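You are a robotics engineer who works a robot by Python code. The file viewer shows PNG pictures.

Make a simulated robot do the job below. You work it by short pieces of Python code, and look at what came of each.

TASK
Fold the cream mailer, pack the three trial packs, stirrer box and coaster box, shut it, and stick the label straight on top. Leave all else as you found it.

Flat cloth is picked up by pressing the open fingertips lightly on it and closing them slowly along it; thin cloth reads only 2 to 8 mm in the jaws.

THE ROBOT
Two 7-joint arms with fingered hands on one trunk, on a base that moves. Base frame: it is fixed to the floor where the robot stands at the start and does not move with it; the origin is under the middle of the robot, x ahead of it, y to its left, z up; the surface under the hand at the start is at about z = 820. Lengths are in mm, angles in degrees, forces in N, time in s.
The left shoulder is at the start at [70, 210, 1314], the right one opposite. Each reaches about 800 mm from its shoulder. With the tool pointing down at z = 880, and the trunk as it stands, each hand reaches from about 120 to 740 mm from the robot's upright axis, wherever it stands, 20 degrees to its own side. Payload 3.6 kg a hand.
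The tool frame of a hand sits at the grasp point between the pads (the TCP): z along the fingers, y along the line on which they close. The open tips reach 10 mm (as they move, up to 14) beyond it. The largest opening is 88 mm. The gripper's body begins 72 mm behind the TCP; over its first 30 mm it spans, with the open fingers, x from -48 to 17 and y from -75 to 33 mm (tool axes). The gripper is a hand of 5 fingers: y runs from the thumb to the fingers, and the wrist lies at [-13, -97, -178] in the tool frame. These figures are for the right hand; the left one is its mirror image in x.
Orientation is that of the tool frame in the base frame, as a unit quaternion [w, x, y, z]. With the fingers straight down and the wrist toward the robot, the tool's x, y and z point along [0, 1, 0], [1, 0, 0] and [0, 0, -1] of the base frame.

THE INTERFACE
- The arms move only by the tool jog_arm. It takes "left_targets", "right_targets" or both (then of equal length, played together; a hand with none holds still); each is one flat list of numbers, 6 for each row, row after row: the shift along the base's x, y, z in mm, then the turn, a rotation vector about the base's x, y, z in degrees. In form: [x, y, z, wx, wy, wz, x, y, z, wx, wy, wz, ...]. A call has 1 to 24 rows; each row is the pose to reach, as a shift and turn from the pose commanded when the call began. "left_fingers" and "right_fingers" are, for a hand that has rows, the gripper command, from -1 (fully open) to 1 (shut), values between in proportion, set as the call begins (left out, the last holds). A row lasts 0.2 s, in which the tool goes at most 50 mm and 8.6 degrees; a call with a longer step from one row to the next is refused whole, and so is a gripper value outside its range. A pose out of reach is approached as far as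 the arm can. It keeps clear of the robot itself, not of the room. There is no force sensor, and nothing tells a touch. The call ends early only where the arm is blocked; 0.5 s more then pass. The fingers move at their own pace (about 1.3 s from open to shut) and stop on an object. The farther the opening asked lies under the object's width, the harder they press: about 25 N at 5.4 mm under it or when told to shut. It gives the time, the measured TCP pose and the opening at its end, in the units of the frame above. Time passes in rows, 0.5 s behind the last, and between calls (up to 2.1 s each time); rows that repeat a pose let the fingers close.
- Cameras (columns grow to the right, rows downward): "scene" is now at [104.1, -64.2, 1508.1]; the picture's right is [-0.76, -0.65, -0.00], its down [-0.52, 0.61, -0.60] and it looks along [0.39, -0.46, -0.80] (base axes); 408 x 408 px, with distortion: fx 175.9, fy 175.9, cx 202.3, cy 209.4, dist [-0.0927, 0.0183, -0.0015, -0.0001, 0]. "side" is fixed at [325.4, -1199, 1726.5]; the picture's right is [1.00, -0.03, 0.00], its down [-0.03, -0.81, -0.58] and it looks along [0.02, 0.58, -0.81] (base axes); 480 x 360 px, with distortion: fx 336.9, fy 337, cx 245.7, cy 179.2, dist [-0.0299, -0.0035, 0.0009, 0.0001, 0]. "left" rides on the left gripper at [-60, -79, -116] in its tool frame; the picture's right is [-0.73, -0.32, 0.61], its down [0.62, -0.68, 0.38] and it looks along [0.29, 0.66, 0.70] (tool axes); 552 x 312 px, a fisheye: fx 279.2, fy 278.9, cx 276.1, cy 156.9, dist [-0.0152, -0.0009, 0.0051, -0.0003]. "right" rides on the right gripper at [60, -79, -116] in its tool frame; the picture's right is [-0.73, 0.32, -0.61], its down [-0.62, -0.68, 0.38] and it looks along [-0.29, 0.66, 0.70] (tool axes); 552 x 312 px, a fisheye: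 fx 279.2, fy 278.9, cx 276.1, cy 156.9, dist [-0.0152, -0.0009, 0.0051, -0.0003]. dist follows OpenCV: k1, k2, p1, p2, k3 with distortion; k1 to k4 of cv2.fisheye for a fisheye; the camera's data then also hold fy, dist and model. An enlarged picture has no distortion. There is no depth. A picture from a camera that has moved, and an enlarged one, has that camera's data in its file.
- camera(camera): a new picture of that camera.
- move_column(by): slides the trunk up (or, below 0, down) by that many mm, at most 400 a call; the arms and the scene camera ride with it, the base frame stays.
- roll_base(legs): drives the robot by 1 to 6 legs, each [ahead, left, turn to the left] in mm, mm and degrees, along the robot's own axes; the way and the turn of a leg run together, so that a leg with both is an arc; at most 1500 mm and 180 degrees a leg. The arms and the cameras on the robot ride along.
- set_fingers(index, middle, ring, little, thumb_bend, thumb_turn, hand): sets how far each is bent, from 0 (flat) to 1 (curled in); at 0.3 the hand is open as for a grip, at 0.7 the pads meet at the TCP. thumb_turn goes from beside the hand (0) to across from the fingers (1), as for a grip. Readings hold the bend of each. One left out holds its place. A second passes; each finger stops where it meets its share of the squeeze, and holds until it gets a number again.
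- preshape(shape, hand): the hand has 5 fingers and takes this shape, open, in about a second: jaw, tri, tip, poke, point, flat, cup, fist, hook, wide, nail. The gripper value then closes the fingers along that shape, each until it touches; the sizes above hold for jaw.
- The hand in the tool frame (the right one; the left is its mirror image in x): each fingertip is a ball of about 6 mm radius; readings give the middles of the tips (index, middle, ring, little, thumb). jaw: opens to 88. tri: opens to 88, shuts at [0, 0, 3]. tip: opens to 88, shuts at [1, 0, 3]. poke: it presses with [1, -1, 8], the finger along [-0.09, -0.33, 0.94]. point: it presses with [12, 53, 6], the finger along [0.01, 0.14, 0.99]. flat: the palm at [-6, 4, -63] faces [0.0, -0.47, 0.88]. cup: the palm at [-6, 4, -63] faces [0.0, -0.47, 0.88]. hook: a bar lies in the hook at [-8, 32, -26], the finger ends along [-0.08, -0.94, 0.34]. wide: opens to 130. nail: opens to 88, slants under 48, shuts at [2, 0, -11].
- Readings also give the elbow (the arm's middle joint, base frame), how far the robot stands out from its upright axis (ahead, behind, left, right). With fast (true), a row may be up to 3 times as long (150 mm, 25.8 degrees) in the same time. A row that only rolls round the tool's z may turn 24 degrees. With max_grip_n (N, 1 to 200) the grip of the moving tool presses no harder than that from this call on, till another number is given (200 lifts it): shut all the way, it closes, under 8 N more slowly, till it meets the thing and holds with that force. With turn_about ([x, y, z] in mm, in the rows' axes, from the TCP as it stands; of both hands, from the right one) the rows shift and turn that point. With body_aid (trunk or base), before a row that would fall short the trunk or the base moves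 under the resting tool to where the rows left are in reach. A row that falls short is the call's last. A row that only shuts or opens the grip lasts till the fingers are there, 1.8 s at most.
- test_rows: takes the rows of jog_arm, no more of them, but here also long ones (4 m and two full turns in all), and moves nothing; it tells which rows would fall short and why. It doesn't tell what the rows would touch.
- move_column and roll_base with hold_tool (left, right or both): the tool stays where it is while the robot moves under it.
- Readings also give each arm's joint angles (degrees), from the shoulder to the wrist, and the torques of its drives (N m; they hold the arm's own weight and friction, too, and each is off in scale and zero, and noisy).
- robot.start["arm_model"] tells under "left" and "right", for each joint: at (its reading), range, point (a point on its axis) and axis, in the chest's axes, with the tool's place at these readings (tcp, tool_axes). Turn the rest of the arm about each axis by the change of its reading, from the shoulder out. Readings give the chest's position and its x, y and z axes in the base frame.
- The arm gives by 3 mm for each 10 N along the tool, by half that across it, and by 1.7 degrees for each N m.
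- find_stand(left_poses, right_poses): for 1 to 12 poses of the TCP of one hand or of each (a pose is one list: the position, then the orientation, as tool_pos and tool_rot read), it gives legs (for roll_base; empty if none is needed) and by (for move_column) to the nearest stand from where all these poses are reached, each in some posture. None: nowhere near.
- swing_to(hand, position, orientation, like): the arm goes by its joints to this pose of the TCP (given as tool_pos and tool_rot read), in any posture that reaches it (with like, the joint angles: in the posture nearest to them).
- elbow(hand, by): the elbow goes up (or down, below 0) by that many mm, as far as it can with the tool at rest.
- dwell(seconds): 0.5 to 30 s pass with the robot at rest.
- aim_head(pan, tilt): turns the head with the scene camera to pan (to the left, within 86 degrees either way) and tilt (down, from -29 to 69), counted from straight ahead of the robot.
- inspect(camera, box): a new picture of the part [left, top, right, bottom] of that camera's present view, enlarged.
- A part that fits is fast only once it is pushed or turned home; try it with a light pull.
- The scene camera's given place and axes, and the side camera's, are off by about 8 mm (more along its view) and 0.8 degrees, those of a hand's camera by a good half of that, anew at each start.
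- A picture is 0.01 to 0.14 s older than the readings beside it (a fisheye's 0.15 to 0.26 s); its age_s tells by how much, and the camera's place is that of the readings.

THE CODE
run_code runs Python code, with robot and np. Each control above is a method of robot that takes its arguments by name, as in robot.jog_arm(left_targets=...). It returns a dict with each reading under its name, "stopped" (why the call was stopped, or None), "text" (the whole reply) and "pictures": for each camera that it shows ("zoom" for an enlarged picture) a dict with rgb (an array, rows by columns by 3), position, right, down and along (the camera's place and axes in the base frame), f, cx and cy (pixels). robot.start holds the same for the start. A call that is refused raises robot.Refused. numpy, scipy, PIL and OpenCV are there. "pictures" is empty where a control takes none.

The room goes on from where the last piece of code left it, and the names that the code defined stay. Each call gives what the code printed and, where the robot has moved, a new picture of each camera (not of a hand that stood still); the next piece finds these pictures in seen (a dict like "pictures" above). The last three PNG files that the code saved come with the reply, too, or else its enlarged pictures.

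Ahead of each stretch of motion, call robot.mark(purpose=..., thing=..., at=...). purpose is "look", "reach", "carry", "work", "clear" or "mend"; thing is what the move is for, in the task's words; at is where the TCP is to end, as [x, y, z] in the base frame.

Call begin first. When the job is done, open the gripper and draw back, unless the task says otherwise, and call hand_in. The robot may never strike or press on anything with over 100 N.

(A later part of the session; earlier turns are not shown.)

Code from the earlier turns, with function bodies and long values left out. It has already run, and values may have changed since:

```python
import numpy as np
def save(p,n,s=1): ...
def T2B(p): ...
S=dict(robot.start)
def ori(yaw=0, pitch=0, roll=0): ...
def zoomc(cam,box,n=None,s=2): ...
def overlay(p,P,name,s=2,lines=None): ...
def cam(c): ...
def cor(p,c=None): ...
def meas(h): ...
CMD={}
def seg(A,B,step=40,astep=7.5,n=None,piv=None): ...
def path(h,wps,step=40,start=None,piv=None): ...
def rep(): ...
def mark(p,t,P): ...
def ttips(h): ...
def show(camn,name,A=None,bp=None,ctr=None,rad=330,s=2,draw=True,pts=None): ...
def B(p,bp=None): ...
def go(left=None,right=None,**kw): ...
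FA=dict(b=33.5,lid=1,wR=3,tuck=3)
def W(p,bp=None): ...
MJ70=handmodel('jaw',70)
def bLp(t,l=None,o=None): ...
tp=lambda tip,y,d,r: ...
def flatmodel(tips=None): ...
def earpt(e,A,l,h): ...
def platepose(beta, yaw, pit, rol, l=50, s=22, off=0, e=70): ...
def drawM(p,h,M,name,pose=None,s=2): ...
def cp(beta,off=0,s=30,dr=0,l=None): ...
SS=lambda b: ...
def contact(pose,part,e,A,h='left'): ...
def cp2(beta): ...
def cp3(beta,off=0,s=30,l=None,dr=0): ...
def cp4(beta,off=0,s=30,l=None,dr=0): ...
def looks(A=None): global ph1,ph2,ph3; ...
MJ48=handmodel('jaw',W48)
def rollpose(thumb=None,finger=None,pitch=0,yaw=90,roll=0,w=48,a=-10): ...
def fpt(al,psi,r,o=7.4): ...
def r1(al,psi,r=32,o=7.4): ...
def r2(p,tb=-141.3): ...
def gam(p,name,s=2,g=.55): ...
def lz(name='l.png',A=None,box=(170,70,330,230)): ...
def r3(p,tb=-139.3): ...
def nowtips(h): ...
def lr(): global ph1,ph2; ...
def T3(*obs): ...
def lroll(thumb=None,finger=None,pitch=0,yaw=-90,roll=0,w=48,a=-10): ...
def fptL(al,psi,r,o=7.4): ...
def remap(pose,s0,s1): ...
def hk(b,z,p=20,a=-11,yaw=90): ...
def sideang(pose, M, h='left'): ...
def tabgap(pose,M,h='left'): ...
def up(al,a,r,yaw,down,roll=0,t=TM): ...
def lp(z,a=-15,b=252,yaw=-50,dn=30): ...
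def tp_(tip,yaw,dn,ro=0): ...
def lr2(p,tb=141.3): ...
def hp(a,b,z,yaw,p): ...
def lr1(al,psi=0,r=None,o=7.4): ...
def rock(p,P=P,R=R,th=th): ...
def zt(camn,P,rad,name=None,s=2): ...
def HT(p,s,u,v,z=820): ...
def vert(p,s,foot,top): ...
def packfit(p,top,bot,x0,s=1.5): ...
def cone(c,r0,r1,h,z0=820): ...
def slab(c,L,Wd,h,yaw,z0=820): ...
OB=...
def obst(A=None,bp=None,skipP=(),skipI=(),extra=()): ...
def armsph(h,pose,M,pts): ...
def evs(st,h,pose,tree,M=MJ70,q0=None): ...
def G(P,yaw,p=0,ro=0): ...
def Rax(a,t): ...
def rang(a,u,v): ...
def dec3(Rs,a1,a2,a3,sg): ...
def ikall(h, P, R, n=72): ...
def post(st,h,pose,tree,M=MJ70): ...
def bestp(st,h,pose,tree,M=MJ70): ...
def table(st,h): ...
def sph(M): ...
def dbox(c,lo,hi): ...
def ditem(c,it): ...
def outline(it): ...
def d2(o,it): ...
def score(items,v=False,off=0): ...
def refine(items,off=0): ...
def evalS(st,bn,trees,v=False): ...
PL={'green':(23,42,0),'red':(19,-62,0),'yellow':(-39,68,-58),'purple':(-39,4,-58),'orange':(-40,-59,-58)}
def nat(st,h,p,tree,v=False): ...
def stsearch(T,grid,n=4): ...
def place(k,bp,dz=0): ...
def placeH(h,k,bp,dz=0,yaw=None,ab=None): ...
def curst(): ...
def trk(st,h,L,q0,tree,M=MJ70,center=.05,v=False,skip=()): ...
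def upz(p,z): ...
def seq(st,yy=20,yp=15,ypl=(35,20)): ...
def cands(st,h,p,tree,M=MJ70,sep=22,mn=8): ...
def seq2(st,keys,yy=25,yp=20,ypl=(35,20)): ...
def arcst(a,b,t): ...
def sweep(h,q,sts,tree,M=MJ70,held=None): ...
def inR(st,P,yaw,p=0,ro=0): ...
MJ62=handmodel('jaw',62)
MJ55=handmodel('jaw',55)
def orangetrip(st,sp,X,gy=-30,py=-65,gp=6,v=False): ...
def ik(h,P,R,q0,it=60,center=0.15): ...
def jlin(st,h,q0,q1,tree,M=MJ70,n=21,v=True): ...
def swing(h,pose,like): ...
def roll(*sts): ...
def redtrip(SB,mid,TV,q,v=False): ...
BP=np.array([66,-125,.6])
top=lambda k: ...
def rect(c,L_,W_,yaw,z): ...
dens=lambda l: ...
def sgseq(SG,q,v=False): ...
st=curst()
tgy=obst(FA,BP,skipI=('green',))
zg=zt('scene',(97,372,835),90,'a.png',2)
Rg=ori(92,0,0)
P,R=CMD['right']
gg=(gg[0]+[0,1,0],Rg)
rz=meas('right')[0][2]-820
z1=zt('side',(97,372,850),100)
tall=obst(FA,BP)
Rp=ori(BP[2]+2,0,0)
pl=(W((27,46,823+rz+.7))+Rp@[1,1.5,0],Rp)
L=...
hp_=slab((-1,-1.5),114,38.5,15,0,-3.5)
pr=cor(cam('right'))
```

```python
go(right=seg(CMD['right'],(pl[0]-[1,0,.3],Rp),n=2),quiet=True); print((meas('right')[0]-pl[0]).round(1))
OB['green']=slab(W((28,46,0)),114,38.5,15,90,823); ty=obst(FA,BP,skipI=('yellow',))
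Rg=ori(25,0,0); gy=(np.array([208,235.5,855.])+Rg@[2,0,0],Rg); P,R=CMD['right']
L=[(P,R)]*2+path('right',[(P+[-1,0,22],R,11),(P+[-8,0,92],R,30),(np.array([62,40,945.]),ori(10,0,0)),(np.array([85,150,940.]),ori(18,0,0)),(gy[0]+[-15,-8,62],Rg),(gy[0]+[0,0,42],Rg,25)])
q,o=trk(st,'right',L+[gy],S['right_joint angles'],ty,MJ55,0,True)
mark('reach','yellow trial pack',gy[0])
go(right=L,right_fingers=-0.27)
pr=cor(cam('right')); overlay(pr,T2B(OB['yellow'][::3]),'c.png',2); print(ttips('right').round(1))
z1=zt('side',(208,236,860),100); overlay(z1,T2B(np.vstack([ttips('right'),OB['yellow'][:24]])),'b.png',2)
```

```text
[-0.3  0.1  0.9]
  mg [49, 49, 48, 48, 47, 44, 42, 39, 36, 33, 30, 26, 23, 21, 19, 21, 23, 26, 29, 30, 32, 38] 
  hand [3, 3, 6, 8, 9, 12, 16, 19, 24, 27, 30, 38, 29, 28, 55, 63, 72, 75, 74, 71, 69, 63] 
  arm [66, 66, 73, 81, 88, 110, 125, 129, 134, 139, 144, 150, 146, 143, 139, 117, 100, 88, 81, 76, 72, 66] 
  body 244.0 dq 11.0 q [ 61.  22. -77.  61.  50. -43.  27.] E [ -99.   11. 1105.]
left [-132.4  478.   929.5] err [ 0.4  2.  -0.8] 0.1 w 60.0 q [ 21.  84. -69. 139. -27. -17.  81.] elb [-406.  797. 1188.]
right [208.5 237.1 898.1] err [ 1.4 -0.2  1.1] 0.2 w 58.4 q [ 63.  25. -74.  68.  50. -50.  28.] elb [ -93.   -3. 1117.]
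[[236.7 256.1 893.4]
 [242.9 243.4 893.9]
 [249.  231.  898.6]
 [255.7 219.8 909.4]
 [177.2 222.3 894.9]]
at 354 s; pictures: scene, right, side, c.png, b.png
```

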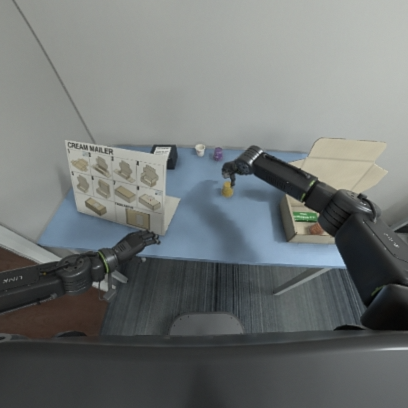

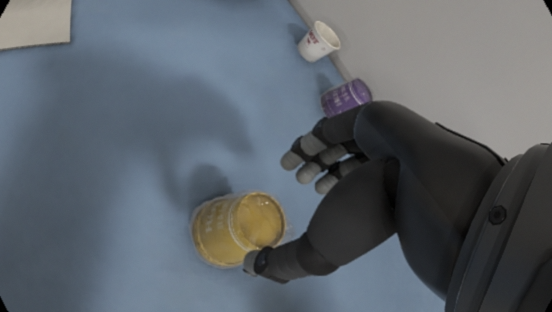

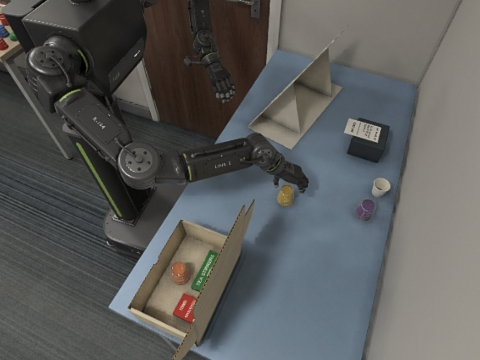

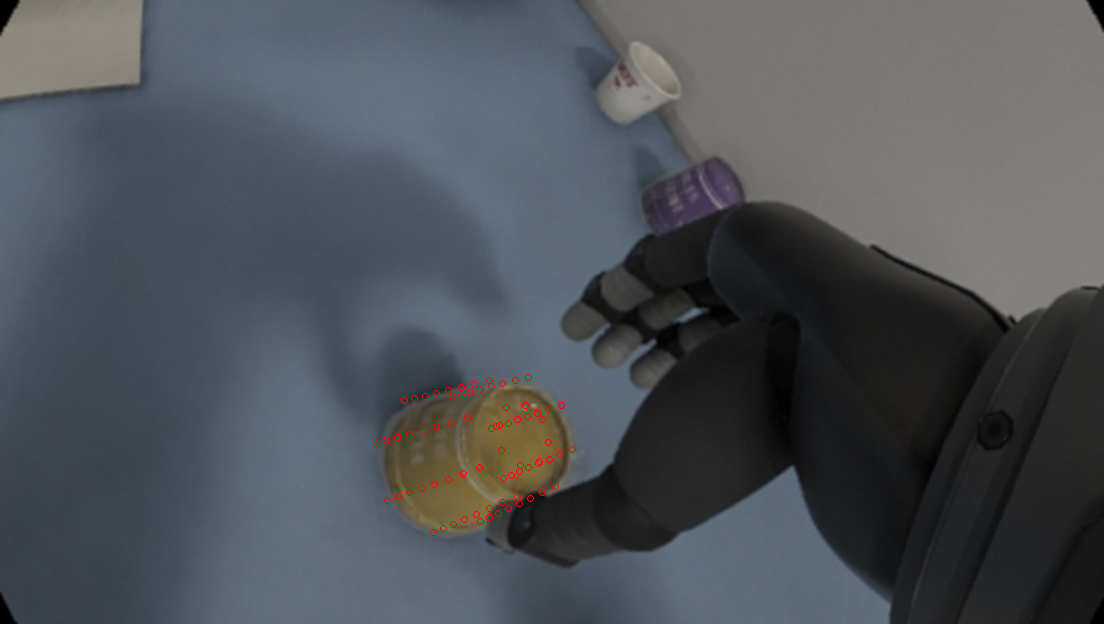

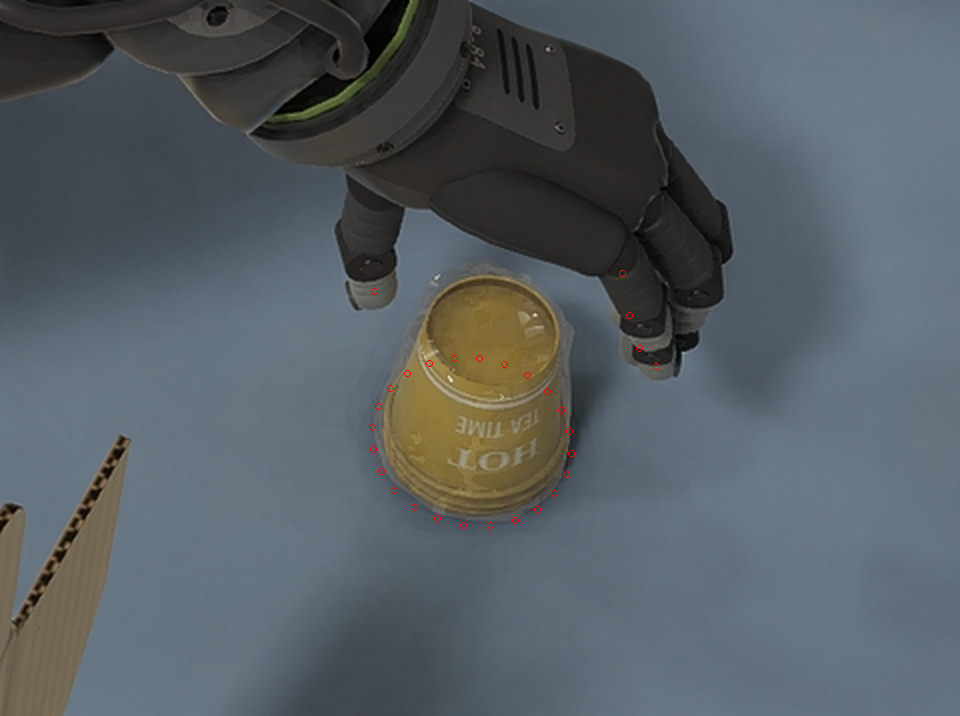

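```python
import inspect as _i
print(PL if 'PL' in globals() else None)
rep()
```

```text
{'green': (23, 44, 0), 'red': (18, -62, 0), 'yellow': (-37, -62, 25), 'purple': (-37, 70, 40), 'orange': (-38, 4, -80)}
left [-132.4  478.   929.5] err [ 0.4  2.  -0.8] 0.1 w 60.0 q [ 21.  84. -69. 139. -27. -17.  81.] elb [-406.  797. 1188.]
right [208.5 237.1 898.1] err [ 1.4 -0.2  1.1] 0.2 w 58.4 q [ 63.  25. -74.  68.  50. -50.  28.] elb [ -93.   -3. 1117.]
at 354 s; pictures: none, as the robot has not moved
```

```python
p=cam('right'); save(p,'a.png',2)
p=zt('scene',(207,237,850),110,'b.png',2)
p=show('side','c.png',rad=260,draw=False)
print(gy, OB.keys())
```

```text
(array([207.15476348, 237.31261557, 855.        ]), array([[-0.42261826,  0.90630779,  0.        ],
       [ 0.90630779,  0.42261826,  0.        ],
       [ 0.        ,  0.        , -1.        ]])) dict_keys(['card', 'cup', 'disp', 'label', 'yellow', 'purple', 'orange', 'door', 'red', 'green'])
at 354 s; pictures: a.png, b.png, c.png
```

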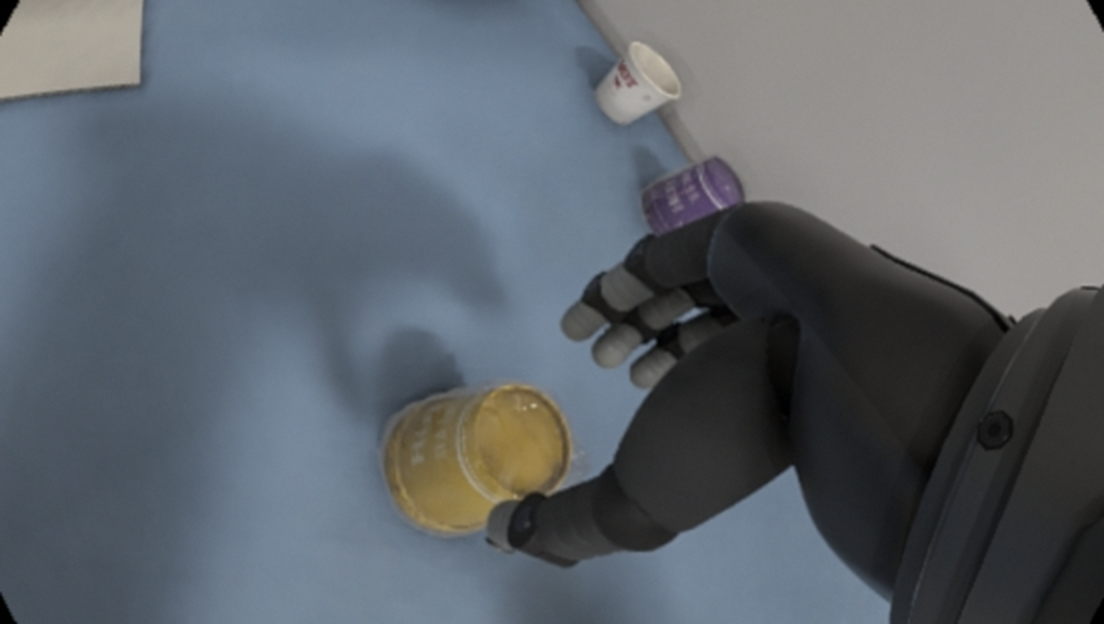

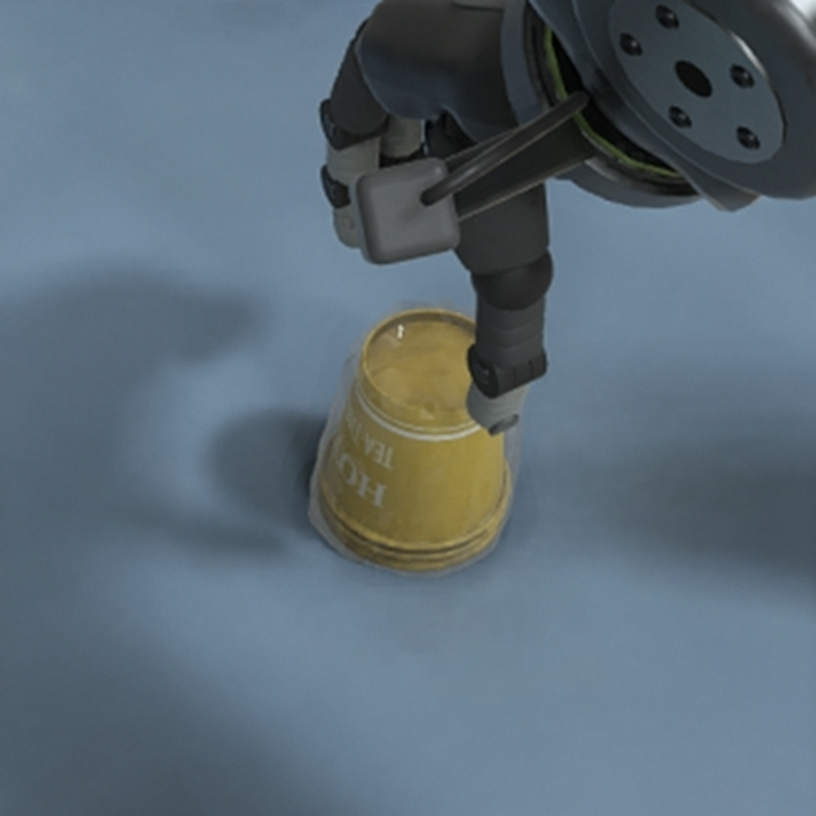

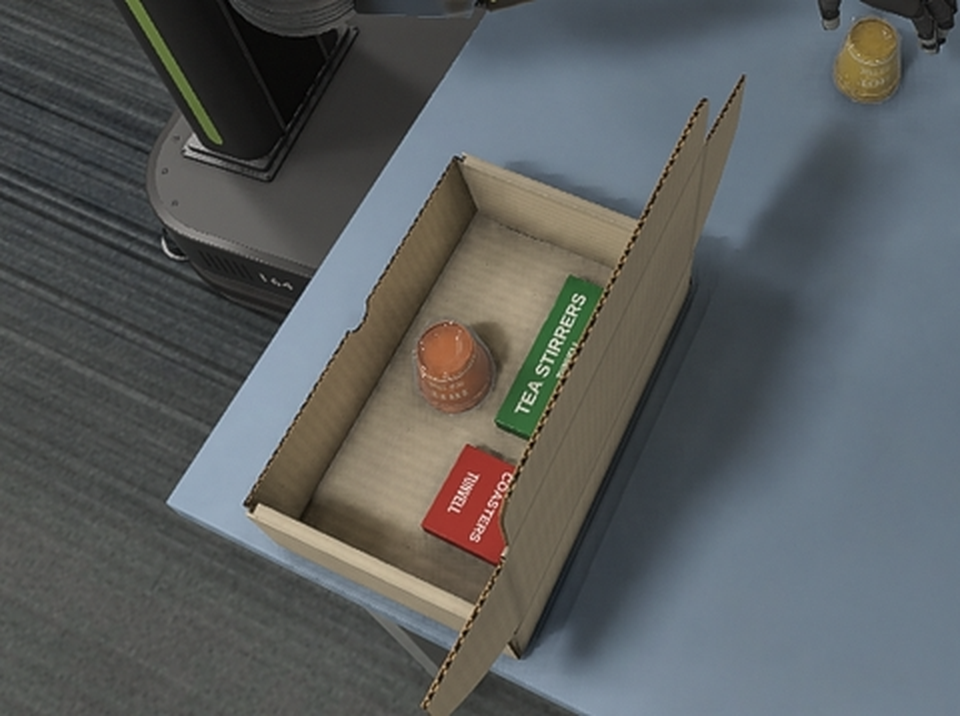

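```python
st=curst(); print(np.round(st,1)); q=np.array(S['right_joint angles'])
tree=obst(skipI=('yellow',))
for yaw in (25,32,40):
    pl=placeH('right','yellow',BP,dz=-3,yaw=yaw)
    L=path('right',[gy,upz(gy,900),G((130,170,945),25),G((45,60,958),25),G((20,-60,958),yaw),upz(pl,950),pl])
    print(yaw,pl[0].round(1),len(L)); trk(st,'right',L,q,tree,MJ55,0,True)
print(FA)
```

```text
[-457.5  275.2    5.5 1241.1]
25 [  28.8 -185.6  856. ] 22
  mg [34, 37, 34, 31, 28, 25, 23, 24, 25, 28, 25, 25, 26, 27, 30, 34, 40, 46, 47, 47, 43, 38] 
  hand [64, 63, 64, 69, 67, 63, 57, 40, 28, 30, 50, 49, 47, 49, 52, 51, 49, 48, 47, 23, 9, 6] 
  arm [68, 66, 68, 73, 77, 85, 102, 114, 127, 139, 156, 162, 169, 175, 182, 180, 178, 176, 174, 149, 118, 88] 
  body 243.0 dq 12.0 q [ 45.  84. -80.  82. 126. -24. -52.] E [-292. -221. 1203.]
32 [  28.6 -185.7  856. ] 22
  mg [34, 37, 34, 31, 28, 25, 23, 24, 25, 28, 25, 25, 27, 29, 32, 37, 43, 45, 42, 40, 36, 31] 
  hand [64, 63, 64, 69, 67, 63, 57, 40, 28, 30, 50, 49, 47, 48, 52, 51, 50, 49, 48, 25, 11, 8] 
  arm [68, 66, 68, 73, 77, 85, 102, 114, 127, 139, 156, 161, 166, 170, 175, 173, 171, 169, 167, 149, 118, 86] 
  body 243.0 dq 13.0 q [ 45.  83. -80.  78. 133. -29. -65.] E [-287. -219. 1198.]
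40 [  28.3 -185.9  856. ] 22
  mg [34, 37, 34, 31, 28, 25, 23, 24, 25, 28, 25, 26, 28, 31, 35, 40, 42, 40, 36, 35, 31, 27] 
  hand [64, 63, 64, 69, 67, 63, 57, 40, 28, 30, 50, 49, 47, 48, 53, 52, 51, 50, 49, 27, 14, 9] 
  arm [68, 66, 68, 73, 77, 85, 102, 114, 127, 139, 156, 159, 162, 164, 166, 164, 162, 160, 158, 147, 116, 85] 
  body 243.0 dq 17.0 q [ 45.  81. -78.  74. 137. -37. -75.] E [-280. -216. 1192.]
{'b': 87.3, 'lid': -0.5, 'wR': 6.9, 'tuck': -0.2, 'f': 84.9, 'fR': 90.0, 'sL': 90, 'sR': 90.0, 'wL': -0.7, 'bR': 90.0, 'iR': 180.0, 'fL': 90, 'bL': 90, 'iL': 180}
at 354 s; pictures: none, as the robot has not moved
```

```python
mark('reach','yellow trial pack',gy[0])
go(right=seg(CMD['right'],gy,n=3),right_fingers=-0.5)
go(right=[gy],right_fingers=1,max_grip_n=10)
print(ttips('right'))
```

```text
left [-132.5  478.   929.5] err [ 0.3  2.  -0.8] 0.1 w 60.0 q [ 21.  84. -69. 138. -27. -17.  82.] elb [-408.  795. 1188.]
right [206.2 238.5 856.1] err [-1.   1.2  1.1] 0.2 w 69.3 q [ 60.  22. -76.  61.  49. -44.  26.] elb [ -99.    7. 1107.]
left [-132.4  478.   929.5] err [ 0.4  2.  -0.8] 0.1 w 60.0 q [ 21.  84. -69. 138. -27. -17.  82.] elb [-408.  795. 1188.]
right [206.1 238.4 856.2] err [-1.   1.1  1.2] 0.2 w 42.7 q [ 60.  22. -76.  61.  49. -44.  26.] elb [ -99.    7. 1107.]
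[[224.21494793 251.89693172 851.33748337]
 [232.08166361 240.22706711 853.03130873]
 [230.09894643 225.07352038 854.95454926]
 [236.11660925 211.99105079 866.35484414]
 [175.52263085 223.81604522 853.09591178]]
at 357 s; pictures: scene, right, side
```

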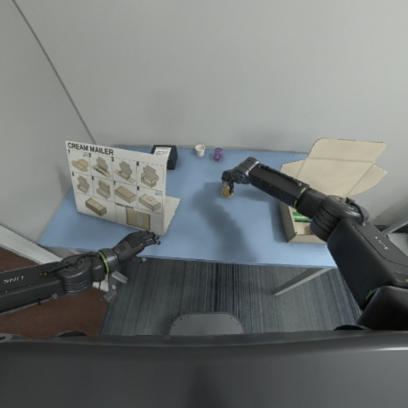

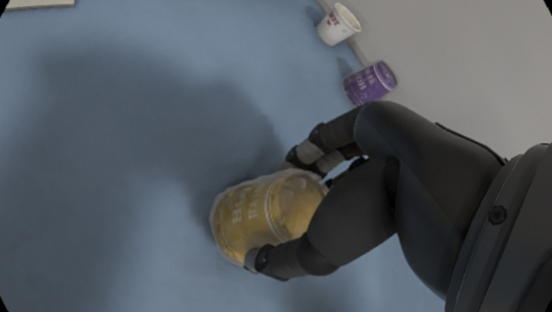

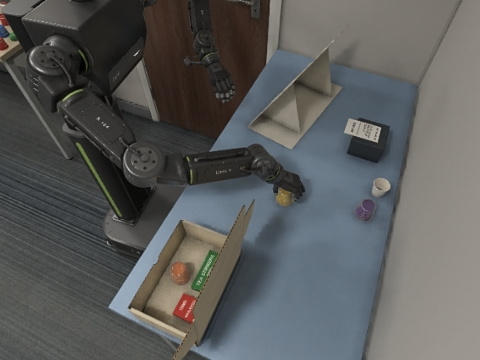

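```python
yaw=32
pl=placeH('right','yellow',BP,dz=-1,yaw=yaw)
mark('carry','yellow trial pack',pl[0])
L=path('right',[(upz(gy,900)[0],gy[1],25),G((125,175,945),25),G((40,65,958),25),G((20,-60,958),yaw),upz(pl,950)])
go(right=L)
p=zt('side',W((-20,-40,880)),170,'a.png',2)
```

```text
left [-132.5  476.9  929.7] err [ 0.2  1.  -0.6] 0.2 w 60.0 q [ 21.  84. -70. 139. -26. -17.  81.] elb [-406.  797. 1185.]
right [  27.6 -185.   948.4] err [-1.   0.7 -1.6] 0.2 w 36.9 q [ 50.  92. -72.  90. 120. -38. -48.] elb [-317. -230. 1239.]
at 362 s; pictures: scene, right, side, a.png
```

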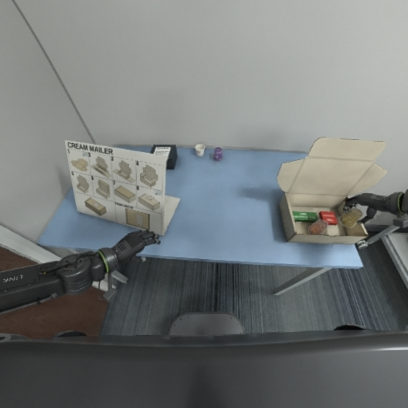

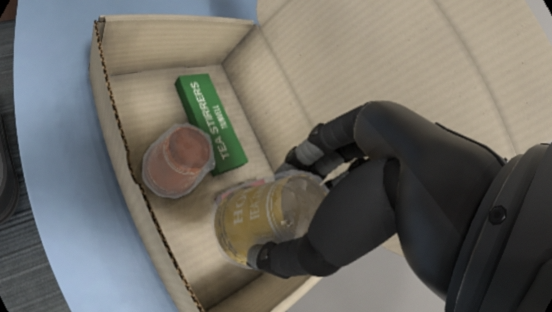

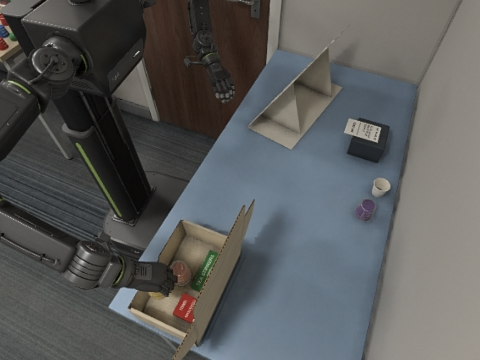

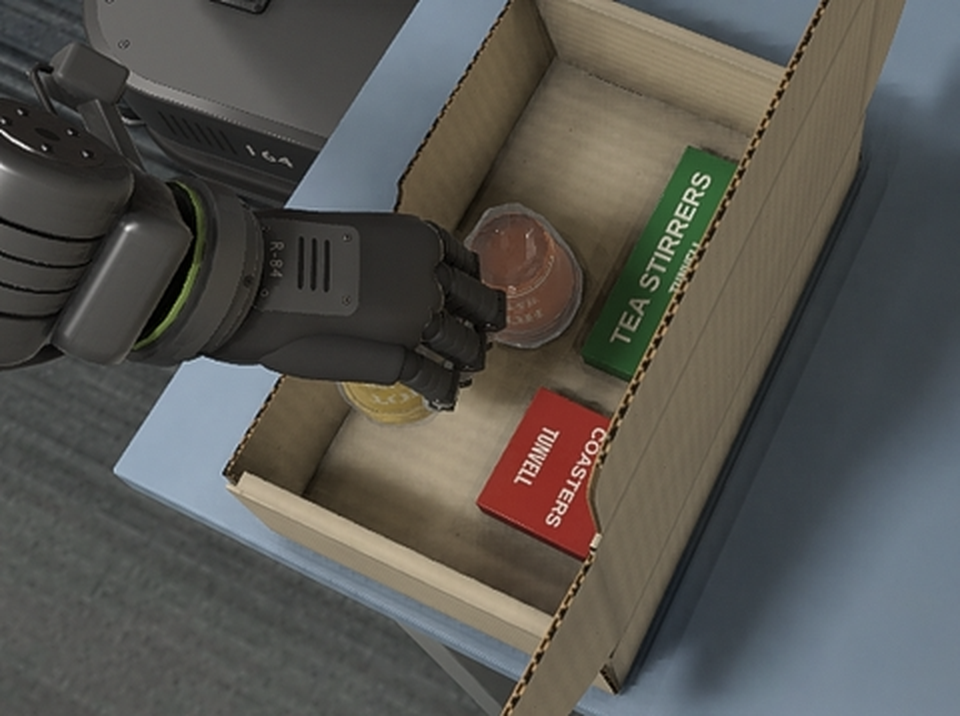

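```python
print('red corners',[B(HT(p,2,u,v,835)).round() for u,v in [(542,389),(477,504)]])
print('orange top',B(HT(p,2,512,248,878.5)).round())
pr=cor(cam('right'))
P,R=meas('right')
th=np.linspace(0,2*np.pi,30)
def ring(c,r): return np.c_[c[0]+r*np.cos(th),c[1]+r*np.sin(th),np.full(30,c[2])]
c=P+R@[-2,0,0]
overlay(pr,None,'a.png',2,[T2B(ring(c+[0,0,-36],27)),T2B(ring(c+[0,0,19.5],18))]) 
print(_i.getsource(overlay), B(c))
```

```text
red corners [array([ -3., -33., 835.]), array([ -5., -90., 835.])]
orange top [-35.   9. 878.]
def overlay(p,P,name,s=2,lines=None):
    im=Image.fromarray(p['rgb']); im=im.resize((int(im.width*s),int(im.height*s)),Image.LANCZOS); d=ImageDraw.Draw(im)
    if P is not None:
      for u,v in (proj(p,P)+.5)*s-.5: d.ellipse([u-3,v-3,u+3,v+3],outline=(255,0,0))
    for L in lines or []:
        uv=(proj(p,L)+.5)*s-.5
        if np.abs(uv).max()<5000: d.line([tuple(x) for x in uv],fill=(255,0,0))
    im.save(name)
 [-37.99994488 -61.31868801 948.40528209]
at 362 s; pictures: a.png
```

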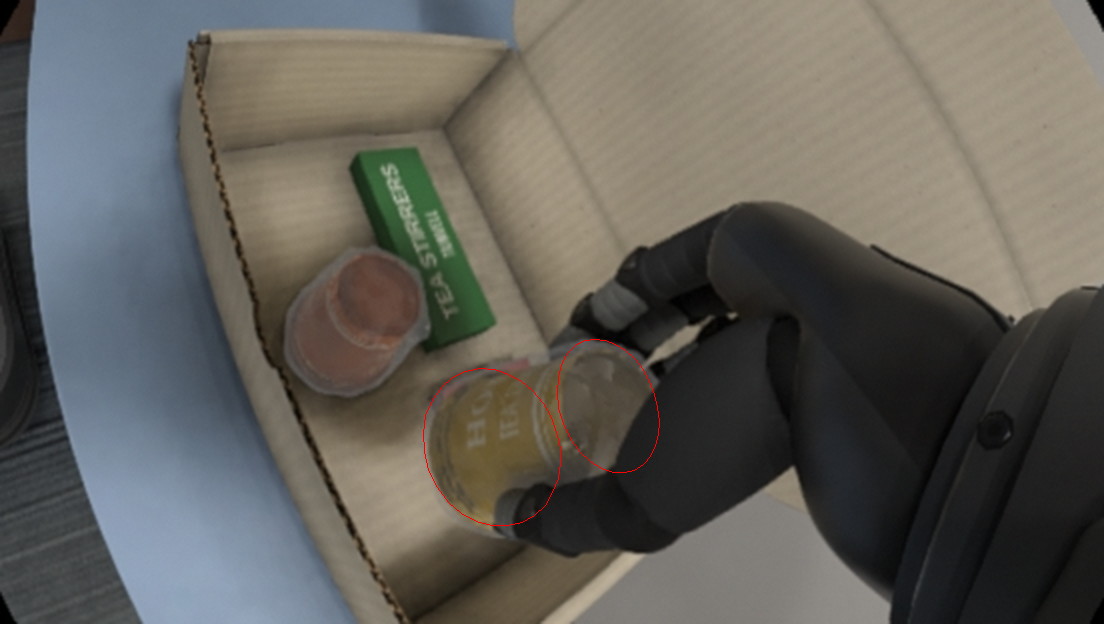

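```python
pl=placeH('right','yellow',BP,dz=0.5,yaw=yaw,ab=(-38,-62))
go(right=path('right',[(upz(pl,872)[0],pl[1],40),(pl[0],pl[1],8)]))
mark('clear','yellow trial pack',upz(pl,950)[0])
go(right=[pl],right_fingers=1-54/44)
go(right=path('right',[(upz(pl,945)[0],pl[1],32)]))
p=zt('side',W((-20,-40,880)),170,'a.png',2)
```

```text
left [-132.7  477.   929.7] err [ 0.1  1.  -0.6] 0.2 w 60.0 q [ 21.  84. -70. 139. -26. -17.  81.] elb [-406.  797. 1185.]
right [  26.2 -184.   859.4] err [-1.4  1.7 -0.1] 0.2 w 36.1 q [ 42.  84. -76.  80. 131. -30. -63.] elb [-289. -221. 1201.]
left [-132.5  476.9  929.7] err [ 0.2  1.  -0.6] 0.2 w 60.0 q [ 21.  84. -70. 139. -26. -17.  81.] elb [-406.  797. 1185.]
right [  27.6 -184.1  857.2] err [ 0.   1.6 -2.3] 0.2 w 55.1 q [ 42.  84. -76.  80. 131. -29. -62.] elb [-289. -221. 1201.]
left [-132.5  476.9  929.6] err [ 0.2  1.  -0.7] 0.2 w 60.0 q [ 21.  84. -70. 139. -26. -17.  81.] elb [-406.  797. 1185.]
right [  27.8 -186.2  943.8] err [ 0.2 -0.5 -1.2] 0.1 w 55.1 q [ 47.  92. -71.  89. 122. -37. -49.] elb [-317. -230. 1238.]
at 366 s; pictures: scene, right, side, a.png
```

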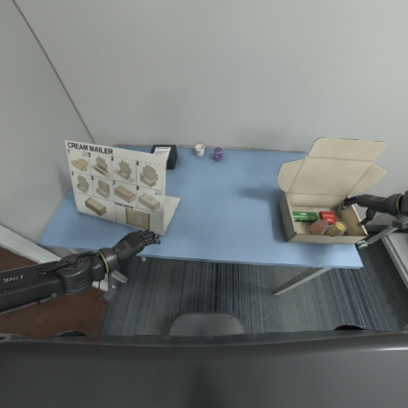

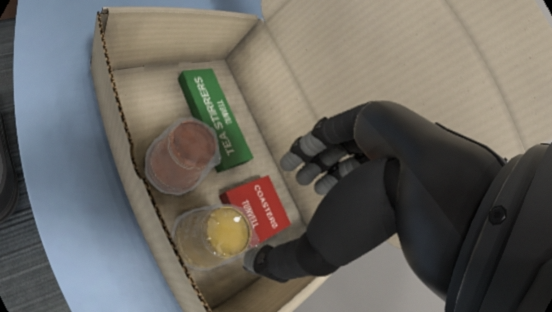

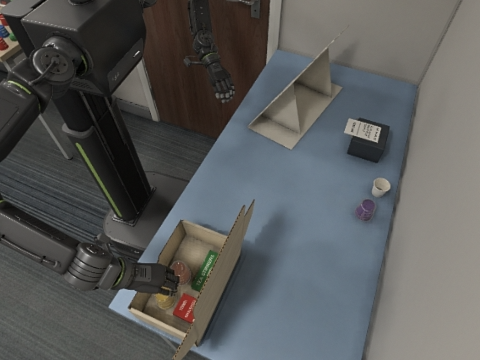

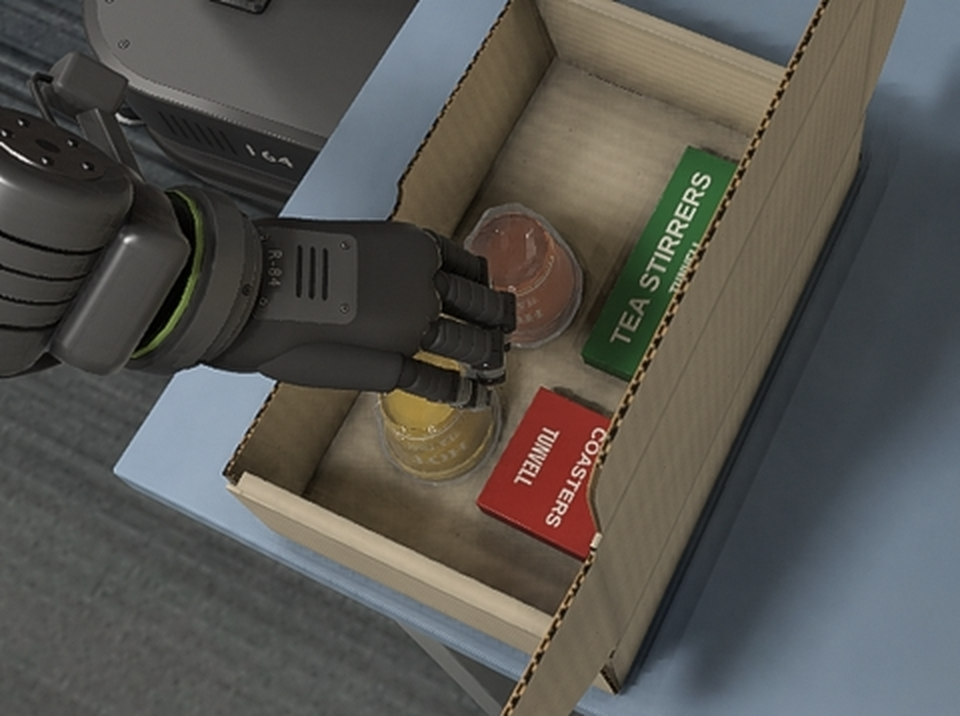

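```python
OB['yellow']=cone(W((-39,-61,0))[:2],823) if False else OB['yellow']-[*OB['yellow'][:,:2].mean(0),0]+[*W((-39,-61,0))[:2],3]
print({k:(v.min(0).round(),v.max(0).round()) for k,v in OB.items()})
print({k:v for k,v in S.items() if 'stand' in k or 'out' in k})
pp=zt('scene',(450,285,850),90,'a.png',2); ps=zt('side',(450,285,850),90,'b.png',2)
```

```text
{'card': (array([-29., 444., 820.]), array([ 242.,  895., 1079.])), 'cup': (array([450., 353., 820.]), array([510., 413., 878.])), 'disp': (array([334., 504., 820.]), array([451., 620., 894.])), 'label': (array([309., 522., 895.]), array([423., 598., 896.])), 'yellow': (array([  -1., -215.,  823.]), array([  56., -158.,  879.])), 'purple': (array([422., 257., 820.]), array([479., 314., 876.])), 'orange': (array([   0., -147.,  823.]), array([ 57., -90., 879.])), 'door': (array([-1100.,   945.,   900.]), array([-100., 1000., 1400.])), 'red': (array([  65., -217.,  823.]), array([ 122., -160.,  838.])), 'green': (array([  74., -136.,  823.]), array([113., -22., 838.]))}
{'stands out': [498.0, 267.0, 578.0, 619.0], "left joints allow a turn about the tool's z of": [10.0, -20.0], "right joints allow a turn about the tool's z of": [10.0, -50.0], 'right hand out of reach, approached as far as the arm can': "row 13 (row 13: the arm would meet the robot's body; short by 5.0 mm and 2.0 degrees)"}
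at 366 s; pictures: a.png, b.png
```

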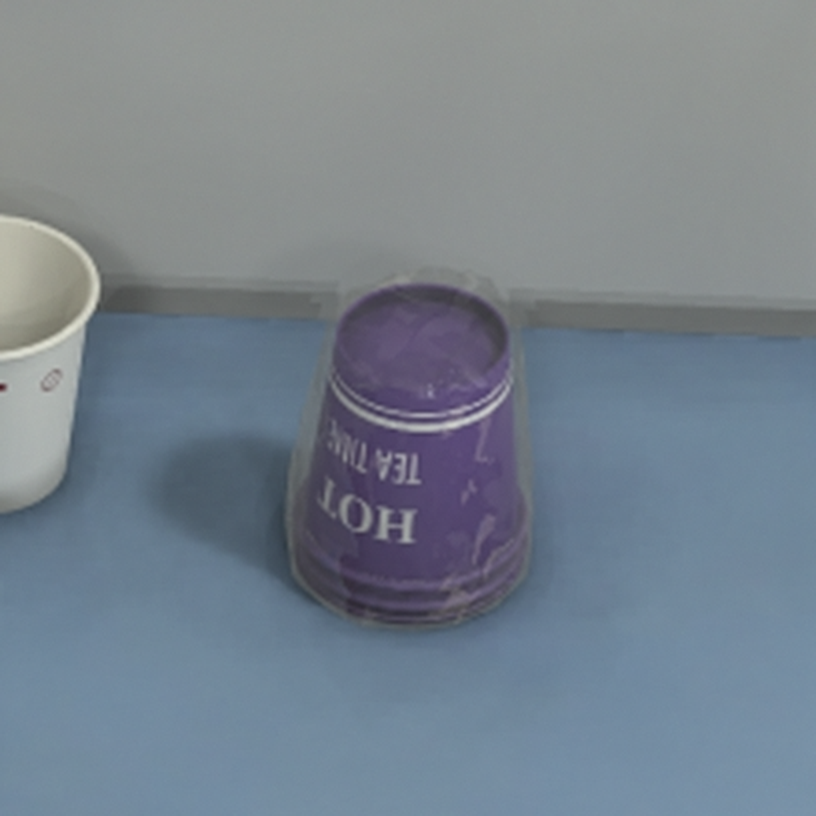

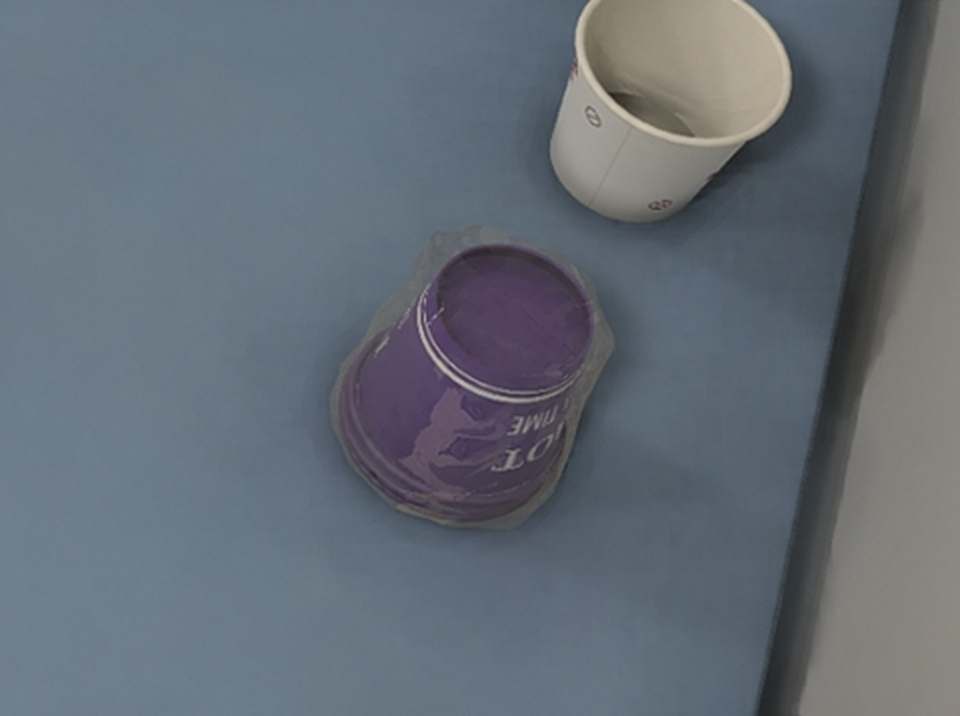

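```python
print(HT(pp,2,422,335,875.5),HT(ps,2,514,306,875.5))
st=curst(); qR=np.array(S['right_joint angles']); qL=np.array(S['left_joint angles'])
tree=obst(); treeP=obst(skipI=('purple',))
def gp(yaw,c=(450.6,285.3),z=855):
    R=ori(yaw,0,0); return (np.array([c[0],c[1],z])+R@[2,0,0],R)
for tp in [(470,-150,960,15),(520,-200,960,10),(430,-250,960,15)]:
  ptr=inR(st,tp[:3],tp[3])
  L=path('right',[G((5,-100,958),25),ptr]); q1,o=trk(st,'right',L,qR,tree,MJ55,0)
  print(tp,ptr[0].round(),o.min(0).round(),q1.round())
  for s2 in [(-300,290,28),(-290,330,20),(-285,360,15),(-280,400,8),(-300,320,24)]:
    s2=(*s2,st[3]); 
    a=sweep('right',q1,[st,s2],tree,MJ55); b=sweep('left',qL,[st,s2],tree,MJ62)
    for yaw in (15,):
        g=gp(yaw); L=path('right',[upz(g,900),g],start=remap(ptr,st,s2)); q2,o=trk(s2,'right',L,q1,treeP,MJ70,0)
        print('   ',s2[:3],a,b,yaw,o.min(0).round(),q2.round())
```

```text
[448.61481342 283.35485693 875.5       ] [449.85179262 285.66488099 875.5       ]
(470, -150, 960, 15) [ 25. 171. 960.] [  9.  44. 178. 225.   7.] [ 51.  54. -67. 125.  38. -72.  54.]
    (-300, 290, 28) [-6] [85] 15 [ 12.  20.  -9. 247.   3.] [ 55.  40. -64.  57.  45. -46.  38.]
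    (-290, 330, 20) [24] [42] 15 [ 13.  20.  13. 250.   3.] [ 57.  33. -65.  53.  47. -45.  31.]
    (-285, 360, 15) [49] [18] 15 [ 13.  20.  32. 250.   4.] [ 58.  29. -66.  50.  49. -43.  25.]
    (-280, 400, 8) [87] [-5] 15 [ 13.  20.  47. 245.   4.] [ 61.  21. -66.  40.  55. -41.  14.]
    (-300, 320, 24) [14] [69] 15 [ 13.  20.   9. 248.   3.] [ 56.  37. -64.  54.  47. -44.  32.]
(520, -200, 960, 10) [ 79. 126. 960.] [ 15.  31. 148. 270.   7.] [ 53.  56. -65. 115.  43. -66.  49.]
    (-300, 290, 28) [-8] [85] 15 [ 17.  20. -10. 275.   3.] [ 55.  40. -64.  57.  45. -46.  38.]
    (-290, 330, 20) [25] [42] 15 [ 17.  20.  12. 264.   3.] [ 57.  33. -65.  53.  47. -45.  31.]
    (-285, 360, 15) [38] [18] 15 [ 18.  20.  30. 257.   4.] [ 58.  29. -66.  50.  49. -43.  25.]
    (-280, 400, 8) [38] [-5] 15 [ 18.  20.  46. 244.   4.] [ 61.  21. -66.  40.  54. -41.  14.]
    (-300, 320, 24) [13] [69] 15 [ 17.  20.   8. 271.   3.] [ 56.  37. -64.  54.  47. -44.  32.]
(430, -250, 960, 15) [ -6.  68. 960.] [ 12.  44. 178. 243.   7.] [ 47.  77. -66. 132.  44. -55.  49.]
    (-300, 290, 28) [44] [85] 15 [ 20.  20. -10. 267.   3.] [ 55.  40. -66.  57.  45. -45.  38.]
    (-290, 330, 20) [46] [42] 15 [ 20.  20.  12. 265.   3.] [ 58.  33. -67.  53.  47. -44.  32.]
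    (-285, 360, 15) [45] [18] 15 [ 20.  20.  30. 258.   4.] [ 59.  29. -67.  50.  50. -43.  26.]
    (-280, 400, 8) [46] [-5] 15 [ 20.  20.  41. 245.   4.] [ 61.  21. -67.  40.  55. -41.  15.]
    (-300, 320, 24) [51] [69] 15 [ 20.  20.   8. 267.   3.] [ 57.  37. -66.  54.  48. -44.  33.]
at 366 s; pictures: none, as the robot has not moved
```

```python
tp=(430,-250,960,15); ptr=inR(st,tp[:3],tp[3])
L=path('right',[G((5,-100,958),25),ptr]); q1,o=trk(st,'right',L,qR,tree,MJ55,0)
for s2 in [(-300,345,19),(-295,340,19),(-305,360,19),(-310,370,20),(-310,350,22)]:
    s2=(*s2,st[3]); 
    a=sweep('right',q1,[st,s2],tree,MJ55); b=sweep('left',qL,[st,s2],tree,MJ62)
    for yaw in (-10,0,10):
        g=gp(yaw); L=path('right',[upz(g,900),g],start=remap(ptr,st,s2)); q2,o=trk(s2,'right',L,q1,treeP,MJ70,0)
        print('   ',s2[:3],a,b,yaw,o.min(0).round(),q2.round())
```

```text
(-300, 345, 19) [50] [48] -10 [ 16.  27.  30. 253.   4.] [ 59.  26. -65.  47.  31. -55.  59.]
    (-300, 345, 19) [50] [48] 0 [ 20.  28.  29. 258.   4.] [ 59.  29. -66.  49.  37. -50.  48.]
    (-300, 345, 19) [50] [48] 10 [ 20.  22.  28. 262.   4.] [ 59.  31. -66.  48.  46. -45.  34.]
    (-295, 340, 19) [48] [43] -10 [ 15.  27.  24. 253.   4.] [ 58.  27. -65.  49.  31. -56.  61.]
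    (-295, 340, 19) [48] [43] 0 [ 20.  28.  23. 258.   4.] [ 58.  29. -66.  51.  36. -51.  50.]
    (-295, 340, 19) [48] [43] 10 [ 20.  22.  22. 262.   4.] [ 58.  31. -66.  51.  44. -45.  36.]
    (-305, 360, 19) [55] [55] -10 [ 17.  27.  41. 256.   4.] [ 59.  28. -65.  46.  33. -54.  57.]
    (-305, 360, 19) [55] [55] 0 [ 20.  28.  40. 260.   4.] [ 59.  30. -65.  47.  39. -48.  46.]
    (-305, 360, 19) [55] [55] 10 [ 20.  22.  39. 264.   4.] [ 59.  32. -66.  47.  48. -43.  31.]
    (-310, 370, 20) [59] [49] -10 [ 18.  27.  48. 260.   4.] [ 59.  30. -65.  46.  34. -53.  56.]
    (-310, 370, 20) [59] [49] 0 [ 20.  28.  47. 264.   4.] [ 58.  32. -65.  47.  40. -48.  44.]
    (-310, 370, 20) [59] [49] 10 [ 21.  22.  46. 267.   4.] [ 58.  34. -66.  47.  49. -43.  30.]
    (-310, 350, 22) [57] [72] -10 [ 17.  27.  35. 261.   4.] [ 58.  31. -64.  48.  33. -54.  59.]
    (-310, 350, 22) [57] [72] 0 [ 20.  28.  34. 266.   4.] [ 58.  33. -65.  49.  39. -49.  48.]
    (-310, 350, 22) [57] [72] 10 [ 20.  22.  33. 268.   4.] [ 58.  35. -65.  49.  47. -44.  33.]
at 366 s; pictures: none, as the robot has not moved
```

```python
s2=(-308,358,20,st[3]); g=gp(5,(450,285))
print(sweep('right',q1,[st,s2],tree,MJ55),sweep('left',qL,[st,s2],tree,MJ62))
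mark('reach','purple trial pack',g[0])
go(right=path('right',[G((5,-100,958),25,),ptr],step=48),right_fingers=-0.5)
roll(s2)
st=curst(); qR=np.array(S['right_joint angles'])
L=path('right',[(g[0]+[-40,-10,75],g[1],48),(g[0]+[0,0,48],g[1],25)])
q2,o=trk(st,'right',L+seg(L[-1],g),qR,treeP,MJ70,0,True)
```

```text
[56] [61]
left [-132.6  477.3  929.7] err [ 0.1  1.4 -0.6] 0.1 w 60.0 q [ 21.  83. -69. 138. -27. -17.  82.] elb [-406.  795. 1191.]
right [ -3.9  67.5 959.6] err [ 1.6 -0.  -0.4] 0.3 w 67.1 q [ 51.  78. -71. 131.  43. -54.  50.] elb [-261. -210. 1196.]
stand [-309.7  357.6   19.8 1245.2] took 2.3
left [-43.3 631.2 929. ] err [0. 0. 0.] 0.0 w 60.0 q [ 21.  83. -69. 138. -27. -17.  82.] elb [-386.  876. 1190.]
right [181.5 267.2 960.5] err [0. 0. 0.] 0.0 w 67.1 q [ 51.  78. -71. 131.  43. -54.  50.] elb [   2.  -67. 1196.]
  mg [22, 24, 23, 22, 23, 26, 30, 34, 37] 
  hand [112, 119, 130, 100, 65, 45, 25, 25, 25] 
  arm [73, 57, 49, 39, 44, 56, 60, 58, 59] 
  body 264.0 dq 15.0 q [ 60.  31. -69.  46.  46. -44.  40.] E [ 104.  141. 1117.]
at 370 s; pictures: scene, right, left, side
```

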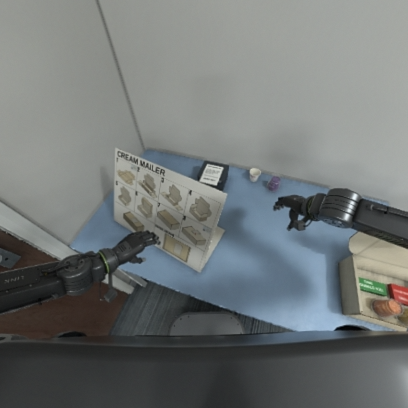

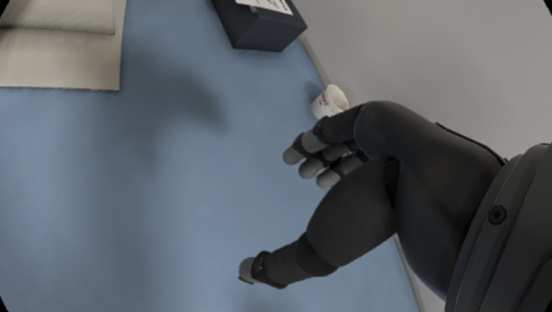

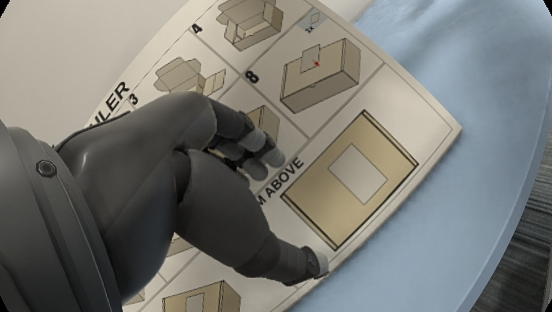

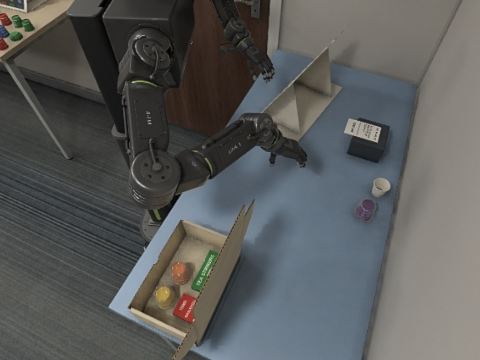

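```python
save(zoomc('scene',[160,170,230,275]),'a.png',2)
save(zoomc('left',[260,10,470,270]),'b.png',2)
save(zoomc('scene',[112,145,192,225]),'c.png',2)
```

```text
at 370 s; pictures: a.png, b.png, c.png
```

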